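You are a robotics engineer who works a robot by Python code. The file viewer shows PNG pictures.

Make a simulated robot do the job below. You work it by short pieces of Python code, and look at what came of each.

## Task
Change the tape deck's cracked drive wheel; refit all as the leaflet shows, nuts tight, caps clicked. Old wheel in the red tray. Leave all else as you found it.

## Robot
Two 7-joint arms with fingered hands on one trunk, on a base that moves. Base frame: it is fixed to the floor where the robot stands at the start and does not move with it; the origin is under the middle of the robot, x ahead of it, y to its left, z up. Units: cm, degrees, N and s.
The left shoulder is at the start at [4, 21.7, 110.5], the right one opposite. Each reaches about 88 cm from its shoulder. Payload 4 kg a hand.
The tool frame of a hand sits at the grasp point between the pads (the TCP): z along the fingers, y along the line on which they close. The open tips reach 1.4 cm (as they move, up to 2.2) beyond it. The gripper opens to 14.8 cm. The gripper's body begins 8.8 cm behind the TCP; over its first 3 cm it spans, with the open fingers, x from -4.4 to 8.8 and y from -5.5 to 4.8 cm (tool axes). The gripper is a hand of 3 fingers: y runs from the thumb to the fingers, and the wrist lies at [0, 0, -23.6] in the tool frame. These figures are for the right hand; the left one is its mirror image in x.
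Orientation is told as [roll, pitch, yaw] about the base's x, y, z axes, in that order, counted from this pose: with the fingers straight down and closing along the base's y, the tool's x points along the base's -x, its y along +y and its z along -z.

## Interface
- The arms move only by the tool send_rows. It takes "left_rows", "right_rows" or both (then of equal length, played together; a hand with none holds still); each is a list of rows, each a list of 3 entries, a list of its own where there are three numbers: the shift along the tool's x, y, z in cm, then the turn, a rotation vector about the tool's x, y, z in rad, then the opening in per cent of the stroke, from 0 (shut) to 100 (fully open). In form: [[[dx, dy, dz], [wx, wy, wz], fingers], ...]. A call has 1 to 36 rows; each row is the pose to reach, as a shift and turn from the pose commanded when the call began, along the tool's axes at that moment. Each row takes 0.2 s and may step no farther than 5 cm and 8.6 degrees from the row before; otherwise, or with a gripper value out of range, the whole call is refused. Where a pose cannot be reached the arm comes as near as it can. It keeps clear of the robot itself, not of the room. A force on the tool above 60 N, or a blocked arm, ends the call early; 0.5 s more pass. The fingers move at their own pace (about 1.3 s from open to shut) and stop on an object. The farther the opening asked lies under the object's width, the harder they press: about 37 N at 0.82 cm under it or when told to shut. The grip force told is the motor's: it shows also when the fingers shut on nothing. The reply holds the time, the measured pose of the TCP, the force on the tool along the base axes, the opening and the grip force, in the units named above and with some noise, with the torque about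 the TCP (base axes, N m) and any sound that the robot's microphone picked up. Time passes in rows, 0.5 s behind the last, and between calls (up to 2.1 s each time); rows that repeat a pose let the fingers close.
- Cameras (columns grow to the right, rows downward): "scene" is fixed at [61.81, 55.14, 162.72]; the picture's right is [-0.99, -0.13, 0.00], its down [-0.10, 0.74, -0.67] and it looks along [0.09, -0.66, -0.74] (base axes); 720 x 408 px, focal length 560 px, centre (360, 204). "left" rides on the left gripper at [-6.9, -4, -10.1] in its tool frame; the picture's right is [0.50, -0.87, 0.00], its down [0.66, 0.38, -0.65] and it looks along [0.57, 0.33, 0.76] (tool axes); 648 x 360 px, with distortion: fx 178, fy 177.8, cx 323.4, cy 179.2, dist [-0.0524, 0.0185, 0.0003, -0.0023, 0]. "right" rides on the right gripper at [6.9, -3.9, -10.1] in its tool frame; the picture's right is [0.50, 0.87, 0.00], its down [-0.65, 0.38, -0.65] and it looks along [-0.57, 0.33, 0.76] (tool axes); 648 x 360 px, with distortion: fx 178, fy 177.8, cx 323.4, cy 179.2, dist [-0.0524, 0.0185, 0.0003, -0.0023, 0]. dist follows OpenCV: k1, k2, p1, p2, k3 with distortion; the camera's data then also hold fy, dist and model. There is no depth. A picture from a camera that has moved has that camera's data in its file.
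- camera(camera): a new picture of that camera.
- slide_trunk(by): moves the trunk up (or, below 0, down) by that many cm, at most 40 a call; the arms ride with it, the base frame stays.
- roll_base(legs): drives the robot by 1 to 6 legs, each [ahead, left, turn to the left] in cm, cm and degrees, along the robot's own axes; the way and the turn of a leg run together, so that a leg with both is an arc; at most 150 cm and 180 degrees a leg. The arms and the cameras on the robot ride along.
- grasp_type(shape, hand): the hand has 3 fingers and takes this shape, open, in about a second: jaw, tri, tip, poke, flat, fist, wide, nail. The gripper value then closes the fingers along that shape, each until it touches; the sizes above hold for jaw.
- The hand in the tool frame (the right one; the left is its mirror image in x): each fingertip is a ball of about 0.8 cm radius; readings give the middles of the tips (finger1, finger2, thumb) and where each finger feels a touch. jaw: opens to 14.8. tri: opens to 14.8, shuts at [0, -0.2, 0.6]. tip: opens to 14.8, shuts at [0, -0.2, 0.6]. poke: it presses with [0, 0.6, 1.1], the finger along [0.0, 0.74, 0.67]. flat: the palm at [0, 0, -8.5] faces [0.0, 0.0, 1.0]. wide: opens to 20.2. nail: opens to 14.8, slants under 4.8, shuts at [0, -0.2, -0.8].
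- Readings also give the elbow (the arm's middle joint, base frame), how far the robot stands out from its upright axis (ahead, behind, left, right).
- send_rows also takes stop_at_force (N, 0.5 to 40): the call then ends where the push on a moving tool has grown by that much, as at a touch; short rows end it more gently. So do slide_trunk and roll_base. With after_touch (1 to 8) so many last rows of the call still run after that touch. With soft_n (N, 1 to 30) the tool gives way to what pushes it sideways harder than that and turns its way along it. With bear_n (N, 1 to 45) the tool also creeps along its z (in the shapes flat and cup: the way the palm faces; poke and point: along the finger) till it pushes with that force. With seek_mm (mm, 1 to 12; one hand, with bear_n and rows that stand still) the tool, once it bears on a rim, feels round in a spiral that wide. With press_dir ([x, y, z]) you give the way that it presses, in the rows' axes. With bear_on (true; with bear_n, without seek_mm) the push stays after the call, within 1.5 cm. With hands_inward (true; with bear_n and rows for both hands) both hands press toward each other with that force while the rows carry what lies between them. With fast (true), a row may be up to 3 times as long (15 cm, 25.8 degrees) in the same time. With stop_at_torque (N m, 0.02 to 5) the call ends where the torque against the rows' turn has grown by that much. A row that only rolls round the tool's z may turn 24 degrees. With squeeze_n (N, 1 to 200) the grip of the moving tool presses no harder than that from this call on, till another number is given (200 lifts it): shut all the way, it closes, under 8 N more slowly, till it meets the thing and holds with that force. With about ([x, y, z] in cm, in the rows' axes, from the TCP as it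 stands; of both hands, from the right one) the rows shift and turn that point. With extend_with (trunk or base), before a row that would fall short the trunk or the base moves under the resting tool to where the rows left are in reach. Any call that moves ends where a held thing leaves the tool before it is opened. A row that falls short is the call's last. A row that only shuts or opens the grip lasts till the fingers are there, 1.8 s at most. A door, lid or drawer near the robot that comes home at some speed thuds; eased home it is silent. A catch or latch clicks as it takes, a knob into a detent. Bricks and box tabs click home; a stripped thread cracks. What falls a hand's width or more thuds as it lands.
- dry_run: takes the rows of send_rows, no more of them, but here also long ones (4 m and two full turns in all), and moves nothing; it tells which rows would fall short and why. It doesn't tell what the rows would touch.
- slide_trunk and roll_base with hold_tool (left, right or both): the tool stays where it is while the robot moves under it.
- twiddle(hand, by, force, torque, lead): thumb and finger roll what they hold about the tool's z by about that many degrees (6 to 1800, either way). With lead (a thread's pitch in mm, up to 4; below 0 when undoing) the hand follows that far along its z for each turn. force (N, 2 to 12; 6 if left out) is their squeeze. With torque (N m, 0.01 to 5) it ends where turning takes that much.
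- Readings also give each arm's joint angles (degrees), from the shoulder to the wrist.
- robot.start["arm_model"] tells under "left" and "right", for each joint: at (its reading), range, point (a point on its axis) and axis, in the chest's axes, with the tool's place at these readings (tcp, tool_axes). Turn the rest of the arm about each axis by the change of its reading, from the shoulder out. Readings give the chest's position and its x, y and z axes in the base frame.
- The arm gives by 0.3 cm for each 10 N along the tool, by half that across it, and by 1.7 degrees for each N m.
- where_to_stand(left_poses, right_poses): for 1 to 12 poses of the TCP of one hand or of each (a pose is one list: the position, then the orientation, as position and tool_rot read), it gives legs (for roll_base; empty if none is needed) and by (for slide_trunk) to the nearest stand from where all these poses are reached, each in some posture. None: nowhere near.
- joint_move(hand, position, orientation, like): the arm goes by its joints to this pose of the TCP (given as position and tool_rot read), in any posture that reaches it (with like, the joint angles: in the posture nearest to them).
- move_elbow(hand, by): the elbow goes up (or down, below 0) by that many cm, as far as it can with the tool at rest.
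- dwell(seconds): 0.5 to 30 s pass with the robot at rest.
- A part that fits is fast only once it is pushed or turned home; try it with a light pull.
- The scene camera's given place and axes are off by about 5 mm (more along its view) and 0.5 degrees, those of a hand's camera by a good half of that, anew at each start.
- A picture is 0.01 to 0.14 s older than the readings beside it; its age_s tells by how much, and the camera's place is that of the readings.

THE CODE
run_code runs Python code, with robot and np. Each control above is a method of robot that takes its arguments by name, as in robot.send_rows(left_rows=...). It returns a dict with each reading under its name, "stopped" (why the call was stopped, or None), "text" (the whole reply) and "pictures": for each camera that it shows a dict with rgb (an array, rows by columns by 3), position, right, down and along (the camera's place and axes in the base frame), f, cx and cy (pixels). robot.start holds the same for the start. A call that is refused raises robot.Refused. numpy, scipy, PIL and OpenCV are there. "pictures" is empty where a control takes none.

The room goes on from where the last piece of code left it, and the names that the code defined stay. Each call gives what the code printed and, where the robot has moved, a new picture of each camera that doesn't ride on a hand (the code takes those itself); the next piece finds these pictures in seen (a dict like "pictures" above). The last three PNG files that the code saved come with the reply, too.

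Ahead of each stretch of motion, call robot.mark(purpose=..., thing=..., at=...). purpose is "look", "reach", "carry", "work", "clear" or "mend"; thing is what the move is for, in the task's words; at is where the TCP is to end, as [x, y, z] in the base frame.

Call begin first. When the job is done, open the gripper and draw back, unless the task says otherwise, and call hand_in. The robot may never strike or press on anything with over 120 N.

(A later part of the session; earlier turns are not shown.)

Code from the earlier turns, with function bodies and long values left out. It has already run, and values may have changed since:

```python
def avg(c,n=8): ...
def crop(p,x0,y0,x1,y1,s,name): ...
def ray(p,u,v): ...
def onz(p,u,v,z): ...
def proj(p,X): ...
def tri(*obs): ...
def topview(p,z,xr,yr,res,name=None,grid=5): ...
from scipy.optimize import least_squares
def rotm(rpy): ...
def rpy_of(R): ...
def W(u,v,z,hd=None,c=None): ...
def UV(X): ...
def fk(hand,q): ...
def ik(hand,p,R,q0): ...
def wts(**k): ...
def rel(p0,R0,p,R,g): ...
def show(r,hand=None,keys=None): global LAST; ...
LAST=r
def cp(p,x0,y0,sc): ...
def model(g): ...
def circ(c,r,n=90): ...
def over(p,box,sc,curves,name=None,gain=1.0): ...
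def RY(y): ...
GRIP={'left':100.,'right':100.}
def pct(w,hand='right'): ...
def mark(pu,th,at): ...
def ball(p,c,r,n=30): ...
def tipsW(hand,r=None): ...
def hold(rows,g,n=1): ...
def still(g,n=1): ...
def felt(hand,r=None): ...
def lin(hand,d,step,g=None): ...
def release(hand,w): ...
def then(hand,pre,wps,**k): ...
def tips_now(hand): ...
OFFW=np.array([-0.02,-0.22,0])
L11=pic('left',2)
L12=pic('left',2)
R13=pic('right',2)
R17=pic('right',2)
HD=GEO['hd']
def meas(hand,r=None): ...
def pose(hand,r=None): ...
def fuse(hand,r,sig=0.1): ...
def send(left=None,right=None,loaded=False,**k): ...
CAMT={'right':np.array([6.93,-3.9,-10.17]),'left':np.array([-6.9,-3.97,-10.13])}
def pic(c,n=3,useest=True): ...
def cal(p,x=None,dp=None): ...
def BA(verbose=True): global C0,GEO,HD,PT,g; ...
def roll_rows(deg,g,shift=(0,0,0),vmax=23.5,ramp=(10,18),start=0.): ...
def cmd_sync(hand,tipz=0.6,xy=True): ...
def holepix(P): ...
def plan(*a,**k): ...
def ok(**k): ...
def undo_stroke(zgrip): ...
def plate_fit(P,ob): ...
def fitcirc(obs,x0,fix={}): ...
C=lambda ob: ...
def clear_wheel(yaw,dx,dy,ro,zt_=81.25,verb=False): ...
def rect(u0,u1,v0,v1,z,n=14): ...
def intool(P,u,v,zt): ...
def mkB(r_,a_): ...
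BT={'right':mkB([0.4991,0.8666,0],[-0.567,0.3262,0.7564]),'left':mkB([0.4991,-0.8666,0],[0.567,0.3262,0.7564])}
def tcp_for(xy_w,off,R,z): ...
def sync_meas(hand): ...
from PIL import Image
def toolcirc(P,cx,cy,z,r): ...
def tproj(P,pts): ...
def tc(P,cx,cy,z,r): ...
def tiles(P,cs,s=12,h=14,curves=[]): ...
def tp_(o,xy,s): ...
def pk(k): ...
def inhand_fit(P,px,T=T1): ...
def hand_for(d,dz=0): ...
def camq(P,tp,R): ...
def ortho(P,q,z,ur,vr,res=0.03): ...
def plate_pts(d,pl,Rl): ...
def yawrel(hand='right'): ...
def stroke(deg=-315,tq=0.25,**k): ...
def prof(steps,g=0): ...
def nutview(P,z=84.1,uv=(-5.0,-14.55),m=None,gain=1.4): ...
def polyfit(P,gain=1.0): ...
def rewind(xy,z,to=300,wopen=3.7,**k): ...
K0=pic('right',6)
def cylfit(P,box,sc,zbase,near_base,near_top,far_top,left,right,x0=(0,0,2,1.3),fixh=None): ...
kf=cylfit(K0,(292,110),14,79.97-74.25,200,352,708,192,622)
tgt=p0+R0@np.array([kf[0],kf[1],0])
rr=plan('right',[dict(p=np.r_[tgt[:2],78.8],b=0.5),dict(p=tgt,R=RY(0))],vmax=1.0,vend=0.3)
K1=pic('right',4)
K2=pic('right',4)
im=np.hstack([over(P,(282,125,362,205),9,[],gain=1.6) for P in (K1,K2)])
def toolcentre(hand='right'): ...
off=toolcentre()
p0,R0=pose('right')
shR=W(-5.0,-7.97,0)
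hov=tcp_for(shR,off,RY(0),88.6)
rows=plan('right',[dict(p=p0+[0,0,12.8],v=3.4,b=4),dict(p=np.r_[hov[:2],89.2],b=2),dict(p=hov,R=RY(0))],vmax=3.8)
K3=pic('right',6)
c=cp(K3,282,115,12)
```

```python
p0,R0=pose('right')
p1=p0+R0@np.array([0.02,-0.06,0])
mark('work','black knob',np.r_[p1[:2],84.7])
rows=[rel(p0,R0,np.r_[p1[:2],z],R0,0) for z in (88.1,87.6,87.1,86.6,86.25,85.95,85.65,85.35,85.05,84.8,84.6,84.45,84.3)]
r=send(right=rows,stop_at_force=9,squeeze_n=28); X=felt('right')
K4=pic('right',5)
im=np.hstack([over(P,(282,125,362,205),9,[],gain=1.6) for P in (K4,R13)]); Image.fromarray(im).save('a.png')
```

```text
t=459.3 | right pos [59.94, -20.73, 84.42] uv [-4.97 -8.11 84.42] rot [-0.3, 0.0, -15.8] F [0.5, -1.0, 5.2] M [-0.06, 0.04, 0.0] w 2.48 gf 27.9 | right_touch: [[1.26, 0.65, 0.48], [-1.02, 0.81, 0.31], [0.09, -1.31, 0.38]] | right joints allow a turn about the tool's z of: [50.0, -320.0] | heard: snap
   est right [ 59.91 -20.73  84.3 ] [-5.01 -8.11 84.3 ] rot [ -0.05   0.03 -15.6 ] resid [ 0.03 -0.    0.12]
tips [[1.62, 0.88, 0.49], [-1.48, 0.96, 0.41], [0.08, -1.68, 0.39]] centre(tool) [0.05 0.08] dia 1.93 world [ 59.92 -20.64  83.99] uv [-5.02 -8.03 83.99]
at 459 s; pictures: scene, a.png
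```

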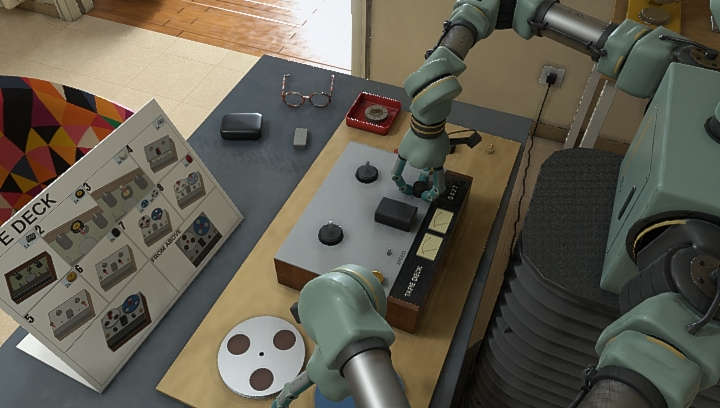

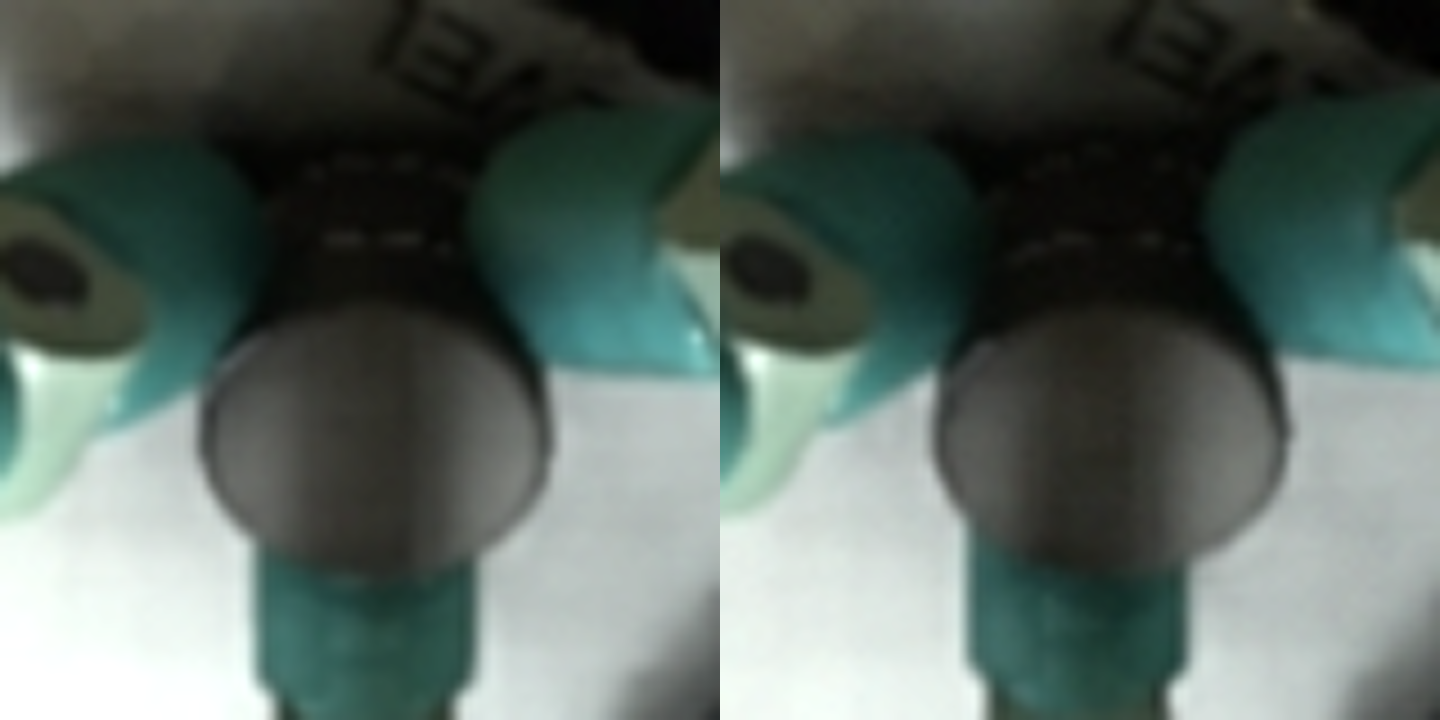

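```python
cmd_sync('right'); p0,R0=pose('right'); print(UV(p0))
kl=W(-4.9,-31.75,0)
pre=still(pct(3.9))
rows=then('right',pre,[dict(p=np.r_[p0[:2],89.0],v=2.8,b=2.0),dict(p=W(-4.9,-28.5,88.5),R=RY(0),b=4),dict(p=kl+[0,0,80.3],g=pct(4.2),v=3.0)],vend=0.8)
print(len(rows),np.array([UV(p0+R0@np.array(r_[0])) for r_ in rows]).round(1).tolist()); ok(right=rows)
mark('reach','second black knob',kl+[0,0,76])
r=send(right=rows,squeeze_n=22)
K5=pic('right',6)
cmd=cmd_sync('right'); print(UV(cmd)); z5=0.5*(meas('right')[0][2]+cmd[2])
Image.fromarray(over(K5,(292,110,352,170),14,[],gain=1.8)).save('a.png')
```

```text
[-5.01 -8.16 84.2 ]
13 [[-5.0, -8.2, 84.2], [-5.0, -8.2, 85.4], [-5.0, -8.2, 87.7], [-5.0, -9.6, 88.9], [-5.0, -12.8, 88.9], [-5.0, -17.2, 88.8], [-4.9, -21.6, 88.7], [-4.9, -25.3, 88.5], [-4.9, -27.5, 87.8], [-4.9, -29.1, 86.4], [-4.9, -30.3, 84.0], [-4.9, -31.2, 81.6], [-4.9, -31.8, 80.3]]
t=464.1 | right pos [53.6, -43.41, 80.32] uv [ -5.01 -31.66  80.32] rot [-0.1, 0.1, -15.8] F [0.0, 0.5, 0.1] M [0.0, 0.03, 0.0] w 4.16 gf 0.0 | right joints allow a turn about the tool's z of: [60.0, -300.0]
   est right [ 53.66 -43.5   80.3 ] [ -4.93 -31.73  80.3 ] rot [ -0.02   0.03 -15.6 ] resid [-0.08  0.12  0.02]
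[ -4.89 -31.66  80.43]
at 464 s; pictures: scene, a.png
```

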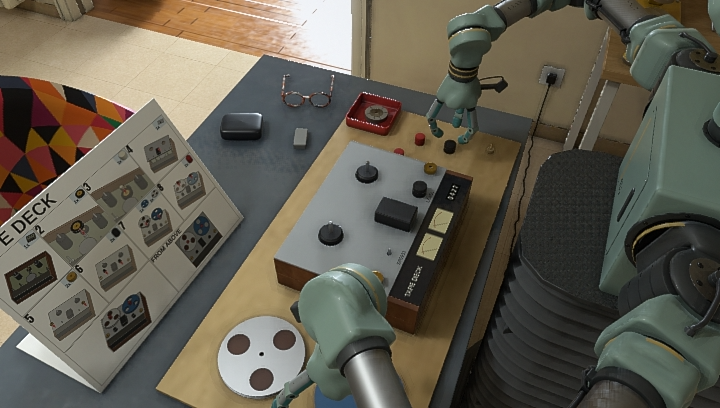

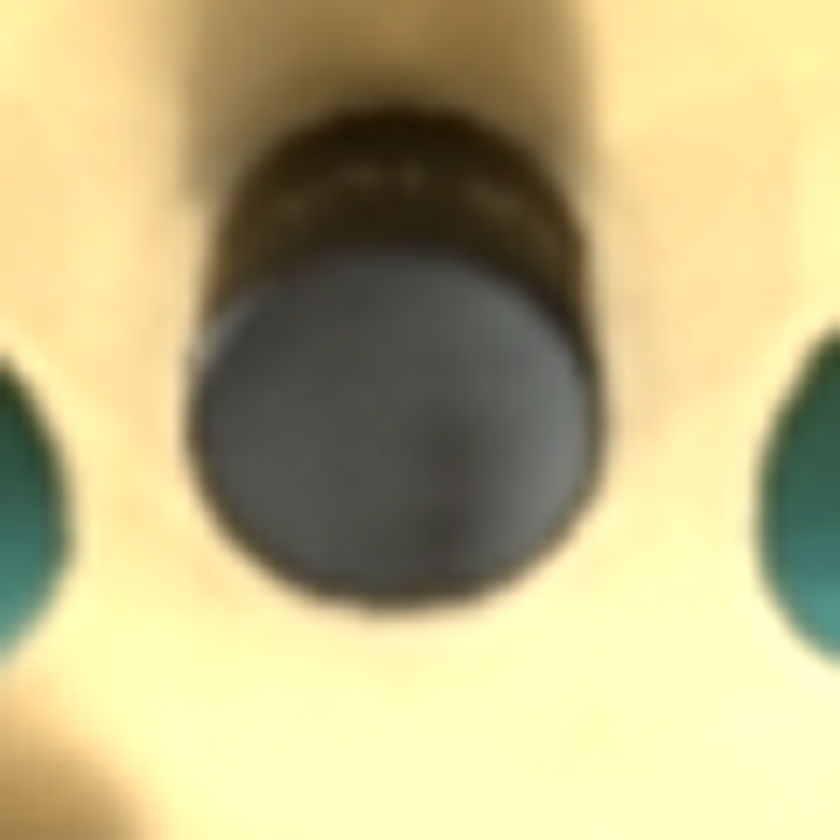

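```python
kf=cylfit(K5,(292,110),14,z5-74.25,100,245,615,184,609)
assert np.linalg.norm(kf[:2])<0.7
p0,R0=pose('right')
tgt=p0+R0@np.array([kf[0],kf[1],0]); tgt[2]=76.05
rr=plan('right',[dict(p=np.r_[tgt[:2],78.8],b=0.5),dict(p=tgt,R=RY(0))],vmax=1.1,vend=0.3)
r=send(right=rr)
r=send(right=still(0),squeeze_n=22); X=felt('right'); zpick=meas('right')[0][2]
K6=pic('right',4)
off=toolcentre()
assert LAST['right_gripper_force']>8 and LAST['right_width']>1.8 and np.linalg.norm(off)<0.35
p0,R0=pose('right'); shL=W(-5.03,8.08,0)
hov=tcp_for(shL,off,RY(20),88.6)
rows=plan('right',[dict(p=p0+[0,0,7],v=3.4,b=3),dict(p=W(-5,-24,89.8),b=4),dict(p=np.r_[hov[:2],89.8],R=RY(20),b=2),dict(p=hov,R=RY(20))])
print(np.array([UV(p0+R0@np.array(r_[0])) for r_ in rows]).round(1).tolist()); ok(right=rows)
mark('carry','second black knob',np.r_[hov[:2],84.7])
r=send(right=rows); X=felt('right')
K7=pic('right',6)
Image.fromarray(over(K7,(282,115,362,195),12,[],gain=1.4)).save('b.png')
```

```text
x,y,h,r [ 0.08 -0.25  2.24  1.33] res [ 0.   -0.18  0.2   0.17 -0.17  0.  ]
t=465.5 | right pos [53.55, -43.81, 75.91] uv [ -4.95 -32.06  75.91] rot [-0.1, 0.1, -15.8] F [-0.2, -0.2, -0.7] M [0.0, -0.02, 0.01] w 4.16 gf 0.0 | right joints allow a turn about the tool's z of: [80.0, -300.0]
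   est right [ 53.56 -43.7   76.02] [ -4.96 -31.94  76.02] rot [ -0.02   0.03 -15.6 ] resid [-0.02 -0.14 -0.14]
t=466.9 | right pos [53.56, -43.82, 75.91] uv [ -4.94 -32.06  75.91] rot [-0.1, 0.0, -15.8] F [-0.4, -0.2, 0.4] M [0.0, -0.01, 0.01] w 2.43 gf 15.5 | left_mean force: [0.22, -0.16, -0.01] | right_mean force: [0.01, 0.14, 0.13] | right_touch: [[1.32, 0.74, 0.5], [-1.26, 0.71, 0.38], [-0.06, -1.13, 0.44]] | right joints allow a turn about the tool's z of: [80.0, -300.0]
   est right [ 53.56 -43.72  76.  ] [ -4.96 -31.97  76.  ] rot [ -0.04   0.02 -15.65] resid [-0.   -0.12 -0.11]
tips [[1.66, 1.03, 0.47], [-1.56, 1.02, 0.5], [-0.06, -1.69, 0.48]] centre(tool) [0.05 0.14] dia 2.07 world [ 53.55 -43.67  75.43] uv [ -4.99 -31.92  75.43]
[[-5.0, -32.0, 77.2], [-5.0, -32.0, 79.7], [-5.0, -31.6, 82.3], [-5.0, -30.4, 84.3], [-5.0, -27.8, 86.5], [-5.0, -24.3, 88.9], [-5.0, -20.1, 89.8], [-5.0, -15.6, 89.8], [-5.0, -11.1, 89.8], [-5.0, -6.6, 89.8], [-5.0, -2.1, 89.8], [-4.9, 2.4, 89.8], [-4.9, 5.9, 89.8], [-4.9, 7.8, 89.4], [-4.9, 8.0, 88.6]]
t=470.4 | right pos [64.17, -5.22, 88.67] uv [-5.05  7.97 88.67] rot [-0.1, 0.3, 4.8] F [0.3, 0.4, -0.3] M [0.0, 0.02, -0.01] w 2.46 gf 15.9 | right_touch: [[1.26, 0.69, 0.42], [-1.24, 0.72, 0.37], [-0.02, -1.18, 0.41]] | right joints allow a turn about the tool's z of: [70.0, -300.0]
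   est right [64.25 -5.25 88.62] [-4.96  7.97 88.62] rot [-0.03  0.07  4.55] resid [-0.11  0.04  0.07]
tips [[1.66, 1.03, 0.47], [-1.56, 1.02, 0.5], [-0.06, -1.69, 0.48]] centre(tool) [0.05 0.14] dia 2.07 world [64.1  -5.08 88.19] uv [-5.15  8.08 88.19]
at 470 s; pictures: scene, b.png
```

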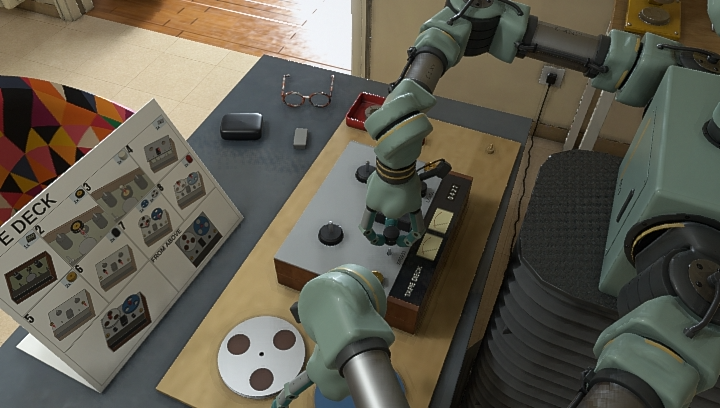

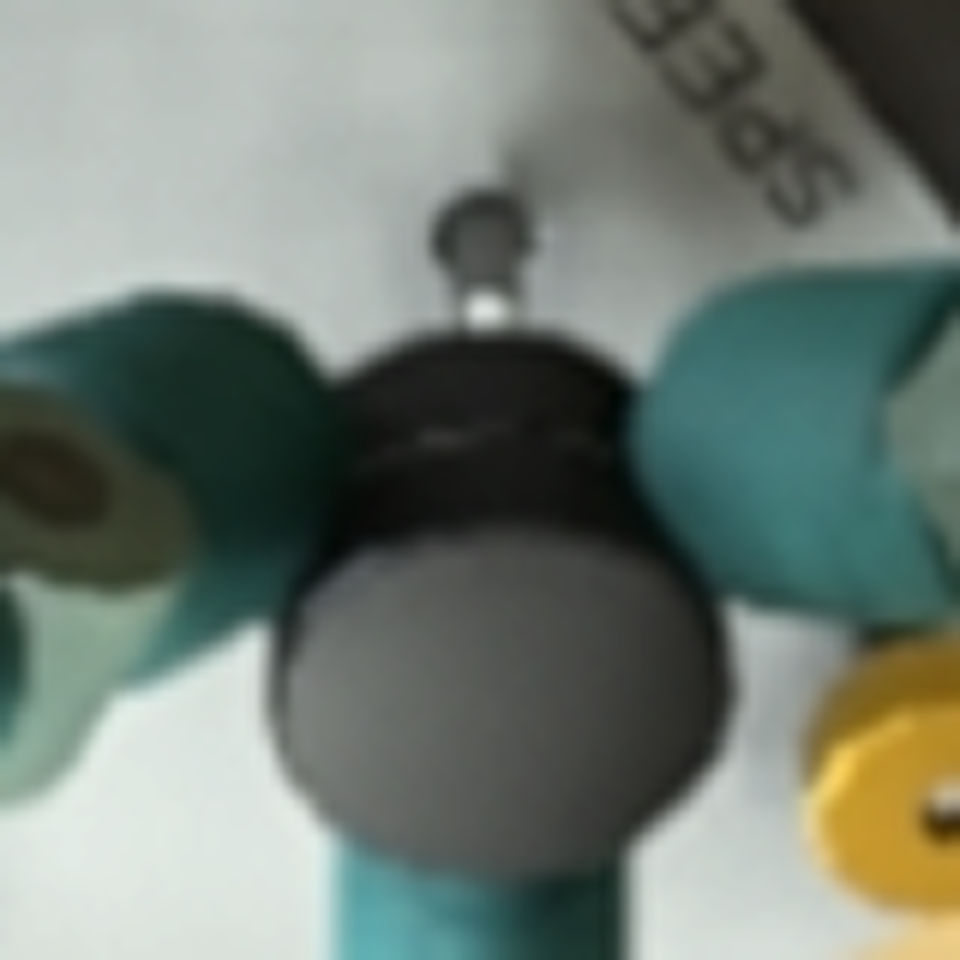

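```python
p0,R0=pose('right')
p1=p0+R0@np.array([-0.04,0.0,0])
mark('work','second black knob',np.r_[p1[:2],84.6])
rows=[rel(p0,R0,np.r_[p1[:2],z],R0,0) for z in (88.1,87.6,87.1,86.6,86.2,85.9,85.6,85.3,85.0,84.75,84.55,84.4,84.25)]
r=send(right=rows,stop_at_force=9,squeeze_n=28); X=felt('right')
K8=pic('right',5)
im=np.hstack([over(P,(282,125,362,205),9,[],gain=1.6) for P in (K8,R17)]); Image.fromarray(im).save('a.png')
```

```text
t=473.4 | right pos [64.14, -5.24, 84.48] uv [-5.08  7.94 84.48] rot [0.0, 0.0, 4.8] F [2.4, 2.9, 5.5] M [0.06, -0.05, -0.02] w 2.53 gf 28.4 | right_touch: [[1.17, 0.61, 0.34], [-1.33, 0.65, 0.35], [-0.02, -1.34, 0.37]] | right joints allow a turn about the tool's z of: [70.0, -310.0] | heard: snap
   est right [64.29 -5.24 84.26] [-4.93  7.98 84.26] rot [-0.03  0.07  4.55] resid [-0.15  0.    0.23]
tips [[1.58, 0.99, 0.43], [-1.55, 0.9, 0.39], [-0.06, -1.69, 0.48]] centre(tool) [0.04 0.09] dia 1.97 world [64.09 -5.15 84.05] uv [-5.14  8.01 84.05]
at 473 s; pictures: scene, a.png
```

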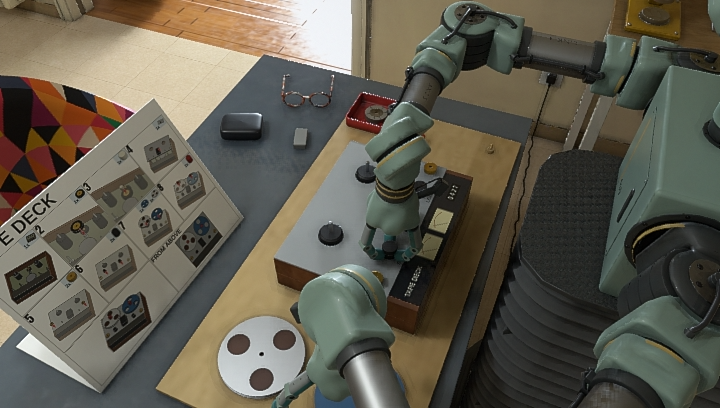

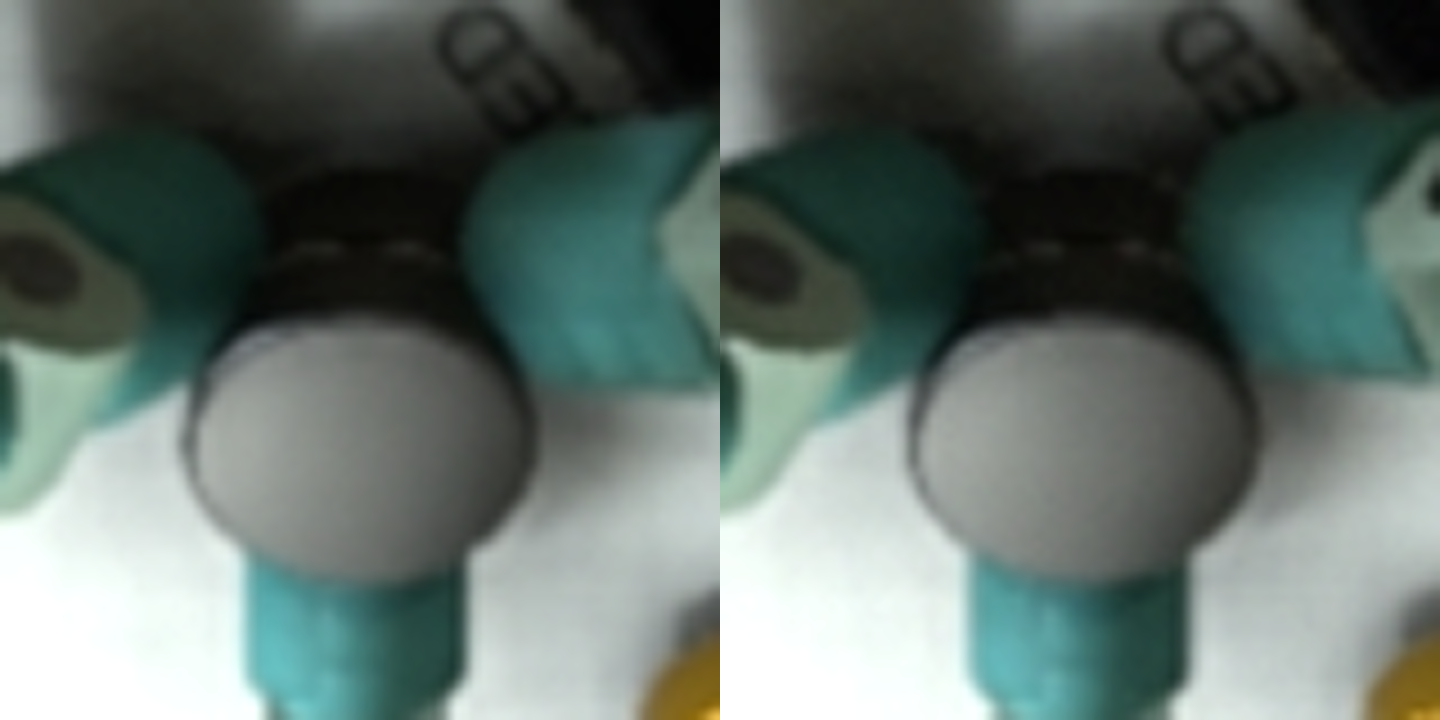

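```python
B0=pic('left',6); print(UV(B0['tcp']),UV(meas('left')[0]),UV(cmd_sync('left')))
B0=pic('left',6)
qb=cal(B0)
im=over(B0,(0,0,648,360),2.2,[circ(W(-9.48,30.95,75.35),7.35,120),circ(W(-9.48,30.95,75.35),.4,20),circ(W(8.65,30.9,75.35),7.35,120)],gain=1.2); Image.fromarray(im).save('a.png')
for k in ['L5','L6','L7','L8','L9','L10','L11','L12','L13','L14']:
    P=globals()[k]; A=np.stack([P['right'],P['down'],P['along']],1); Rt=A@BT['left']; tp=P['position']-Rt@CAMT['left']
    print(k,UV(tp),round((rpy_of(Rt)[2]-HD+40)%360-40))
Image.fromarray(np.vstack([np.hstack([over(globals()[k],(0,0,648,360),1.1,[]) for k in ks]) for ks in (('L10','L11'),('L12','L13'))])).save('b.png'); print(OFFW)
```

```text
[-9.48 36.5  87.05] [-9.51 36.5  87.11] [-9.45 36.56 87.13]
L5 [ 6.26  8.38 90.11] 55
L6 [ 6.13  8.45 87.12] 55
L7 [ 6.02  8.54 85.73] 55
L8 [ 6.21  8.44 90.27] 55
L9 [ 8.66 30.9  76.  ] 55
L10 [ 6.23 -8.64 85.77] 5
L11 [ 6.17 -8.38 85.66] 5
L12 [ 6.15 -8.56 90.23] 5
L13 [-2.95 30.88 93.11] 90
L14 [-2.98 30.88 93.14] 90
[-0.02 -0.22  0.  ]
at 473 s; pictures: scene, a.png, b.png
```

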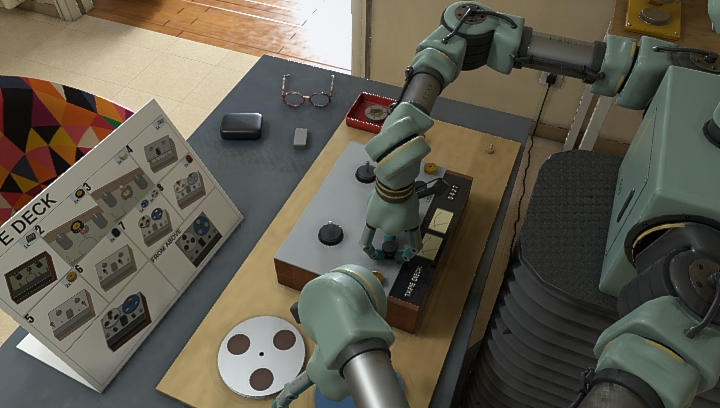

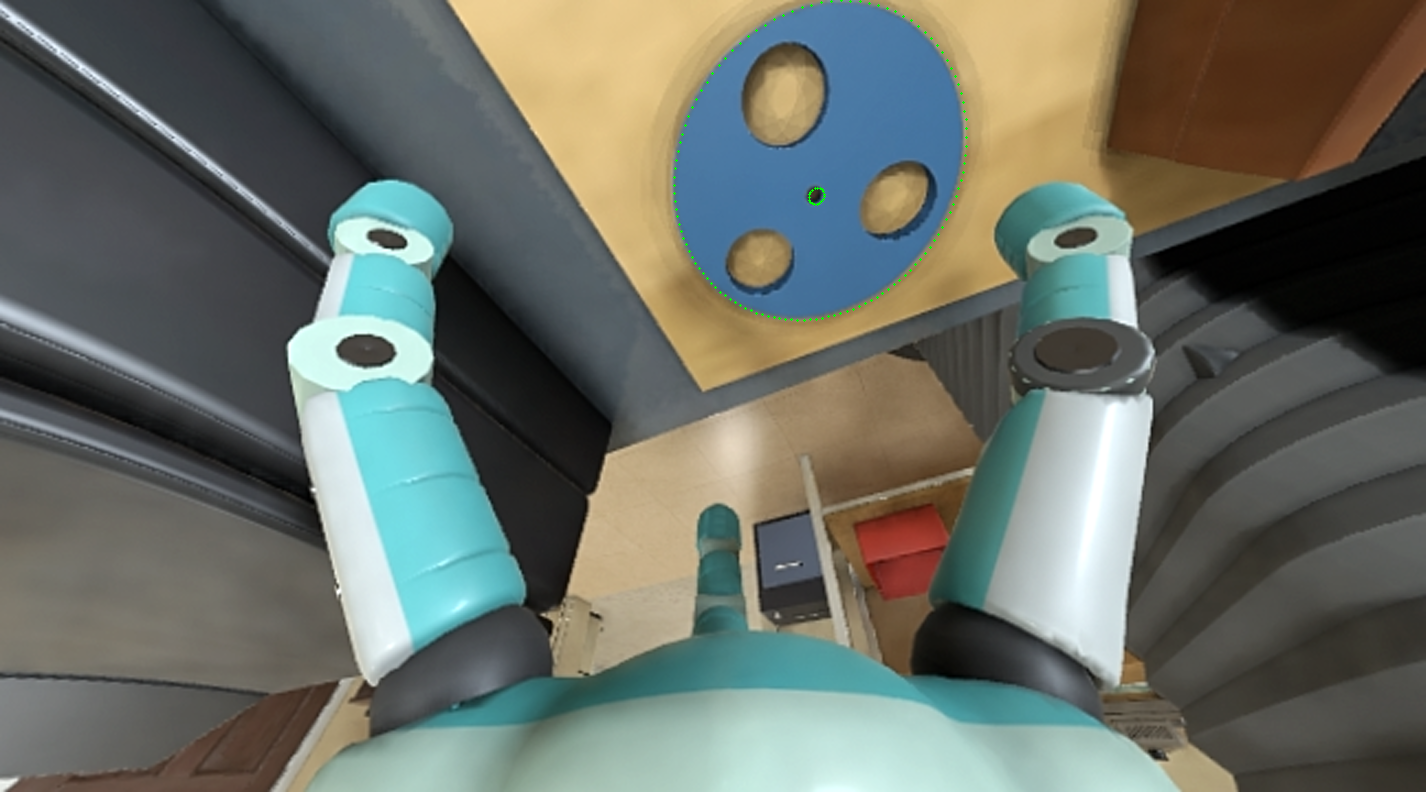

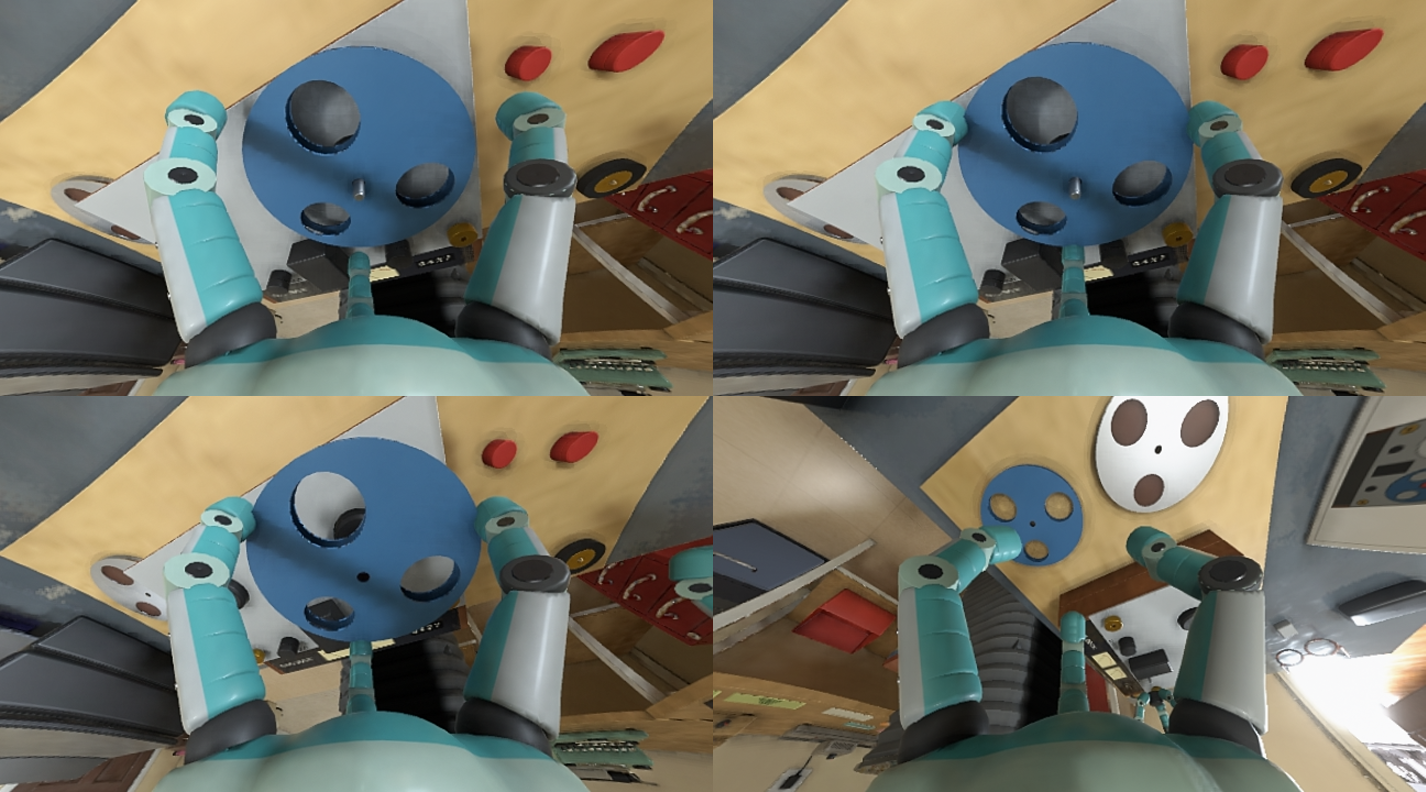

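```python
cmd_sync('right'); p0,R0=pose('right'); print(UV(p0))
cl=W(2.3,-31.48,0)
pre=still(pct(3.9))
rr=then('right',pre,[dict(p=np.r_[p0[:2],89.8],v=2.8,b=2.5),dict(p=W(-1,-28,89),R=RY(0),b=4.5),dict(p=cl+[0,0,80.3],g=pct(3.9),v=3.0)],vend=0.8)
print(len(rr),np.array([UV(p0+R0@np.array(r_[0])) for r_ in rr]).round(1).tolist())
bt=tcp_for(W(-9.48,30.97,0),OFFW,RY(5),75.75)
pl,Rl=pose('left')
ll=plan('left',[dict(p=np.r_[bt[:2],80.5],R=RY(5),b=2.5),dict(p=bt,v=1.5)],vmax=2.5,vend=0.4)
print(len(ll),np.array([UV(pl+Rl@np.array(r_[0])) for r_ in ll]).round(1).tolist())
ll=still(GRIP['left'],len(rr)-len(ll))+ll
ok(left=ll,right=rr)
mark('reach','blue reel',bt)
r=send(left=ll,right=rr)
B1=pic('left',4); C0_=pic('right',6)
cmd=cmd_sync('right'); print(UV(cmd)); zc0=0.5*(meas('right')[0][2]+cmd[2])
Image.fromarray(over(C0_,(292,110,352,170),14,[],gain=1.3)).save('a.png')
Image.fromarray(over(B1,(100,0,560,300),3,[],gain=1.1)).save('b.png')
print(holepix(B1),intool(B1,*holepix(B1),0.4))
```

```text
[-5.06  7.95 84.2 ]
17 [[-5.1, 8.0, 84.2], [-5.1, 8.0, 85.4], [-5.0, 7.9, 87.9], [-4.9, 6.9, 89.5], [-4.6, 4.3, 89.7], [-4.2, 0.1, 89.6], [-3.7, -4.4, 89.5], [-3.2, -9.0, 89.4], [-2.6, -13.5, 89.3], [-2.1, -18.1, 89.2], [-1.6, -22.4, 89.1], [-1.2, -25.5, 88.8], [-0.7, -27.4, 87.9], [-0.0, -28.9, 86.4], [0.9, -30.0, 83.9], [1.8, -31.0, 81.6], [2.3, -31.5, 80.3]]
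8 [[-9.5, 35.8, 86.2], [-9.5, 34.4, 84.5], [-9.5, 33.0, 82.7], [-9.5, 31.8, 80.8], [-9.5, 31.3, 79.5], [-9.5, 31.2, 78.1], [-9.5, 31.2, 76.7], [-9.5, 31.2, 75.8]]
t=479.4 | left pos [65.99, 18.38, 75.76] uv [-9.62 31.19 75.76] rot [0.2, 0.2, -10.8] F [-0.4, 0.7, -0.3] M [0.0, 0.0, -0.03] w 16.36 gf 0.0 | right pos [60.84, -45.25, 80.32] uv [  2.46 -31.49  80.32] rot [0.2, 0.0, -15.3] F [0.4, 0.3, -0.4] M [-0.01, 0.04, -0.01] w 3.82 gf 0.1 | left joints allow a turn about the tool's z of: [130.0, -260.0] | right joints allow a turn about the tool's z of: [90.0, -280.0]
   est left [66.06 18.35 75.75] [-9.54 31.19 75.75] rot [  0.05   0.05 -10.6 ] resid [-0.09  0.03  0.01]
   est right [ 60.73 -45.21  80.31] [  2.35 -31.48  80.31] rot [  0.05   0.   -15.48] resid [ 0.15 -0.05  0.02]
[  2.35 -31.5   80.32]
(np.int64(328), np.int64(164)) [-0.00236976 -0.1193117   0.4       ]
at 479 s; pictures: scene, a.png, b.png
```

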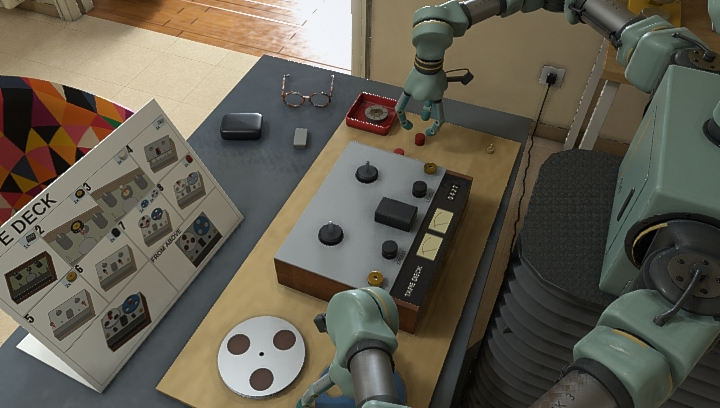

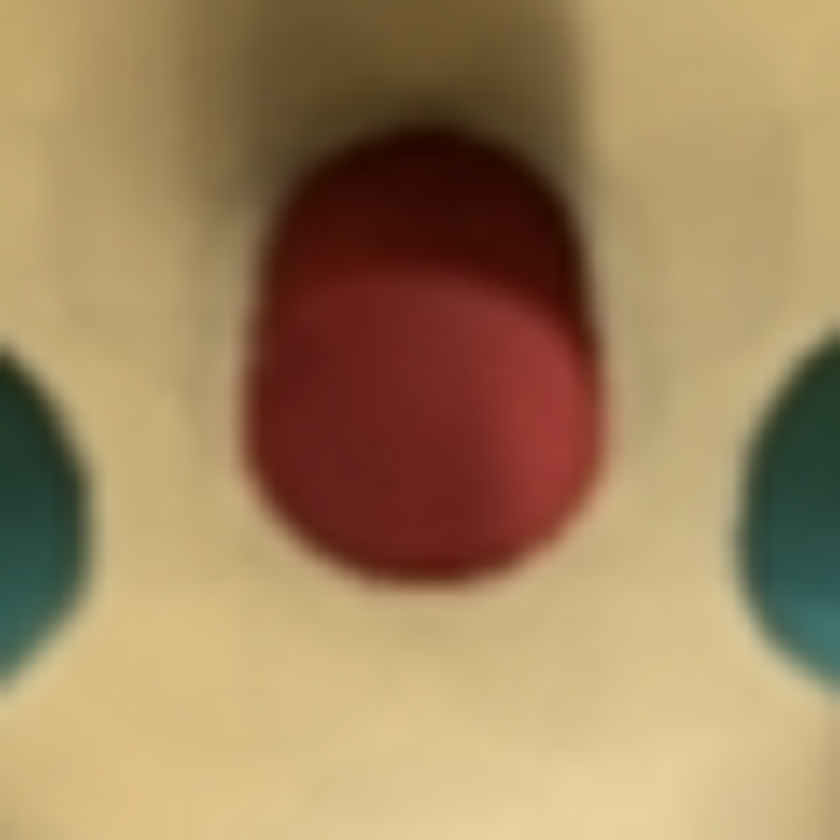

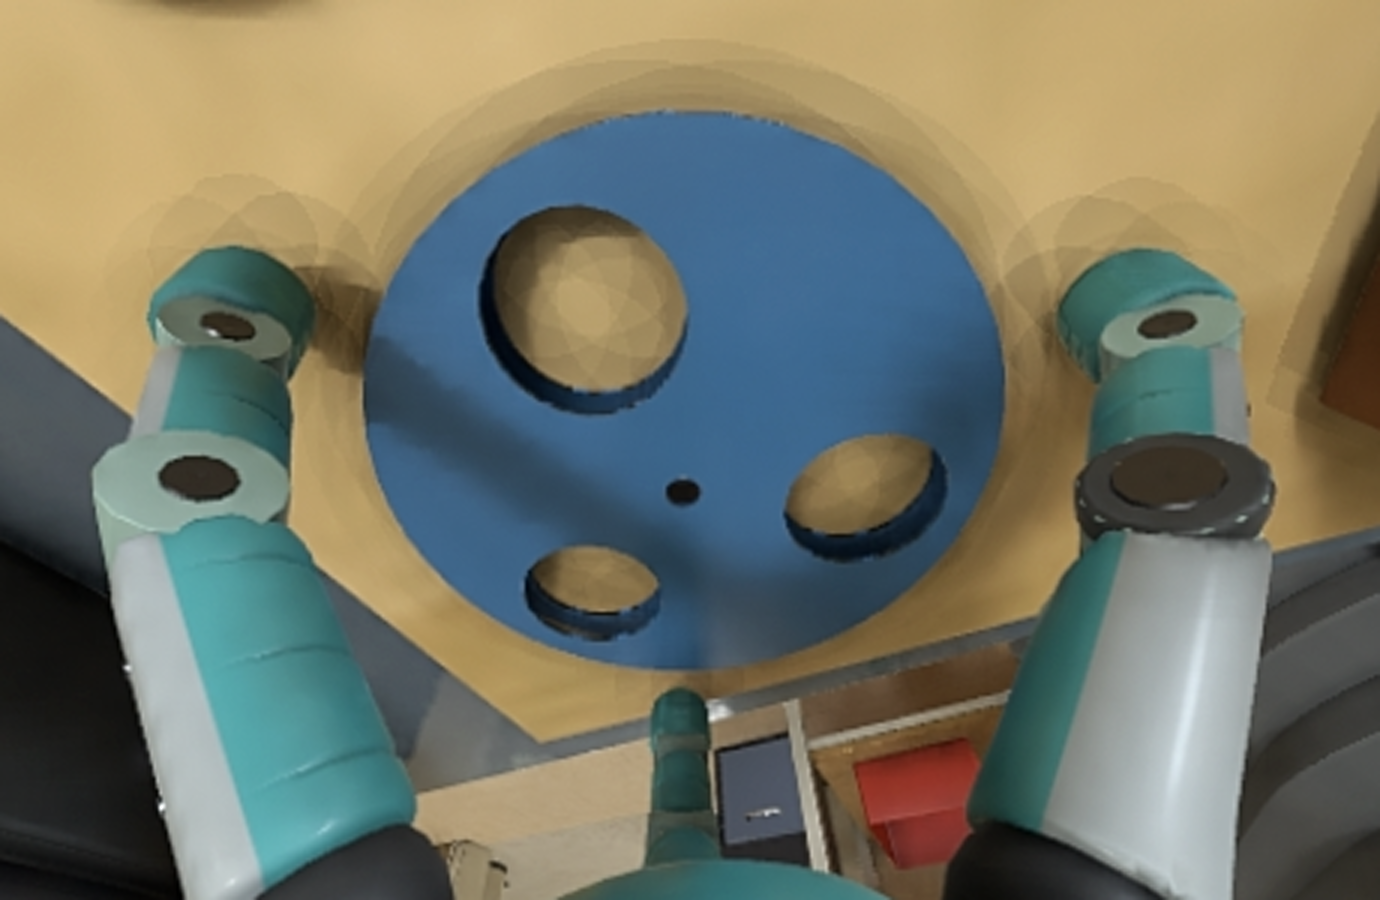

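```python
cf=cylfit(C0_,(292,110),14,zc0-74.25,122,268,592,240,608,x0=(0,0,2,1.2))
r=send(left=still(pct(12,'left')),squeeze_n=14); X=felt('left')
B2=pic('left',5); hp=holepix(B2); print(hp,intool(B2,*hp,0.4),'L11',holepix(L11),'L12',holepix(L12))
offl=toolcentre('left')
assert LAST['left_gripper_force']>6 and LAST['left_width']>13
pl,Rl=pose('left'); spR=W(6.14,-8.55,0)
hov=tcp_for(spR,OFFW,RY(5),89.4)
ll=plan('left',[dict(p=pl+[0,0,13],v=3.0,b=4),dict(p=W(-4,17,91),b=4),dict(p=np.r_[hov[:2],91],b=2),dict(p=hov,R=RY(5),v=1.5)],vmax=4.2,acc=1.0,v0=0.4)
print(len(ll),np.array([UV(pl+Rl@np.array(r_[0])) for r_ in ll]).round(1).tolist())
p0,R0=pose('right'); tgt=p0+R0@np.array([cf[0],cf[1],0]); tgt[2]=76.0
rr=plan('right',[dict(p=np.r_[tgt[:2],78.8],b=0.5),dict(p=tgt,R=RY(0))],vmax=1.0,vend=0.3)
rr=rr+[rr[-1]]*(len(ll)-len(rr))
ok(left=ll,right=rr)
```

```text
x,y,h,r [ 0.21 -0.13  2.24  1.15] res [-0.   -0.09  0.1   0.09 -0.09  0.  ]
t=480.6 | left pos [66.1, 18.49, 75.72] uv [-9.54 31.33 75.72] rot [0.3, 0.2, -10.8] F [0.5, 1.7, 1.9] M [0.04, -0.02, -0.05] w 13.94 gf 13.9 | left_mean force: [0.35, 0.3, 0.55] | left_touch: [[-6.0, 3.34, 0.56], [6.12, 3.42, 0.5], [0.09, -7.76, 0.33]] | right_mean force: [-0.15, 0.21, 0.02] | left joints allow a turn about the tool's z of: [130.0, -260.0]
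   est left [66.07 18.38 75.75] [-9.54 31.22 75.75] rot [  0.11   0.09 -10.65] resid [ 0.04  0.14 -0.03]
tips [[-6.52, 3.54, 0.77], [6.49, 3.56, 0.66], [-0.06, -8.3, 0.42]] centre(tool) [-0.01 -0.59] dia 13.82 world [66.   17.91 75.1 ] uv [-9.49 30.75 75.1 ]
(np.int64(331), np.int64(162)) [-0.05022446 -0.39357148  0.4       ] L11 (np.int64(321), np.int64(172)) L12 (np.int64(331), np.int64(164))
19 [[-9.5, 31.2, 76.6], [-9.5, 31.2, 78.5], [-9.5, 31.2, 81.2], [-9.5, 31.2, 84.2], [-9.4, 30.9, 86.7], [-9.0, 29.9, 88.3], [-8.3, 28.0, 89.2], [-7.0, 24.7, 89.8], [-5.5, 20.9, 90.4], [-4.0, 17.1, 90.8], [-2.5, 13.3, 91.0], [-1.0, 9.4, 91.0], [0.6, 5.6, 91.0], [2.1, 1.8, 91.0], [3.6, -2.0, 91.0], [4.9, -5.2, 91.0], [5.8, -7.4, 90.9], [6.1, -8.2, 90.2], [6.1, -8.3, 89.4]]
at 481 s; pictures: scene
```

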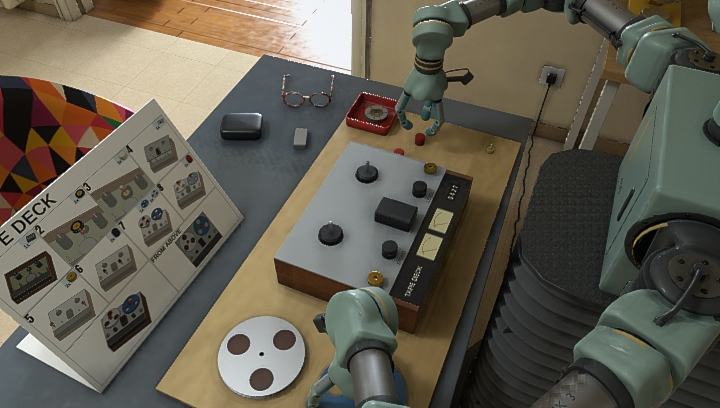

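```python
offl=np.array([-0.03,-0.42])
hov=tcp_for(spR,offl,RY(5),89.4)
ll=plan('left',[dict(p=pl+[0,0,13],v=3.0,b=4),dict(p=W(-4,17,91),b=4),dict(p=np.r_[hov[:2],91],b=2),dict(p=hov,R=RY(5),v=1.5)],vmax=4.2,acc=1.0,v0=0.4)
rr=rr[:len(ll)]+[rr[-1]]*(len(ll)-len(rr))
ok(left=ll,right=rr)
mark('carry','blue reel',np.r_[hov[:2],85.7])
r=send(left=ll,right=rr); X=felt('left')
B3=pic('left',6); B3['meas']=meas('left'); C1=pic('right',6); S_=pic('scene',4)
hp=holepix(B3); print(hp,intool(B3,*hp,0.4))
Image.fromarray(np.vstack([over(P,(60,0,600,280),2.4,[],gain=1.1) for P in (B3,L12)])).save('a.png')
Image.fromarray(over(C1,(0,0,648,360),2.2,[],gain=1.3)).save('b.png')
```

```text
t=485.6 | left pos [70.43, -23.74, 89.32] uv [ 5.94 -8.2  89.32] rot [0.2, 0.2, -10.8] F [0.7, -0.1, -0.4] M [0.02, -0.01, -0.04] w 13.99 gf 14.1 | right pos [60.49, -45.33, 75.92] uv [  2.14 -31.66  75.92] rot [0.3, 0.0, -15.3] F [-0.2, -0.1, 0.0] M [0.0, -0.02, 0.01] w 3.82 gf 0.0 | left_touch: [[-5.98, 3.4, 0.57], [6.11, 3.44, 0.57], [0.09, -7.84, 0.33]] | left joints allow a turn about the tool's z of: [120.0, -240.0] | right joints allow a turn about the tool's z of: [90.0, -290.0]
   est left [ 70.53 -23.72  89.38] [ 6.04 -8.15 89.38] rot [  0.05   0.05 -10.6 ] resid [-0.15 -0.03 -0.08]
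   est right [ 60.5  -45.3   75.98] [  2.14 -31.63  75.98] rot [  0.07   0.   -15.48] resid [-0.01 -0.04 -0.08]
tips [[-6.34, 3.6, 0.69], [6.54, 3.69, 0.69], [-0.06, -8.3, 0.42]] centre(tool) [ 0.13 -0.59] dia 13.82 world [ 70.19 -24.3   88.72] uv [ 5.86 -8.8  88.72]
(np.int64(331), np.int64(161)) [-0.12737862 -0.43555064  0.4       ]
at 486 s; pictures: scene, a.png, b.png
```

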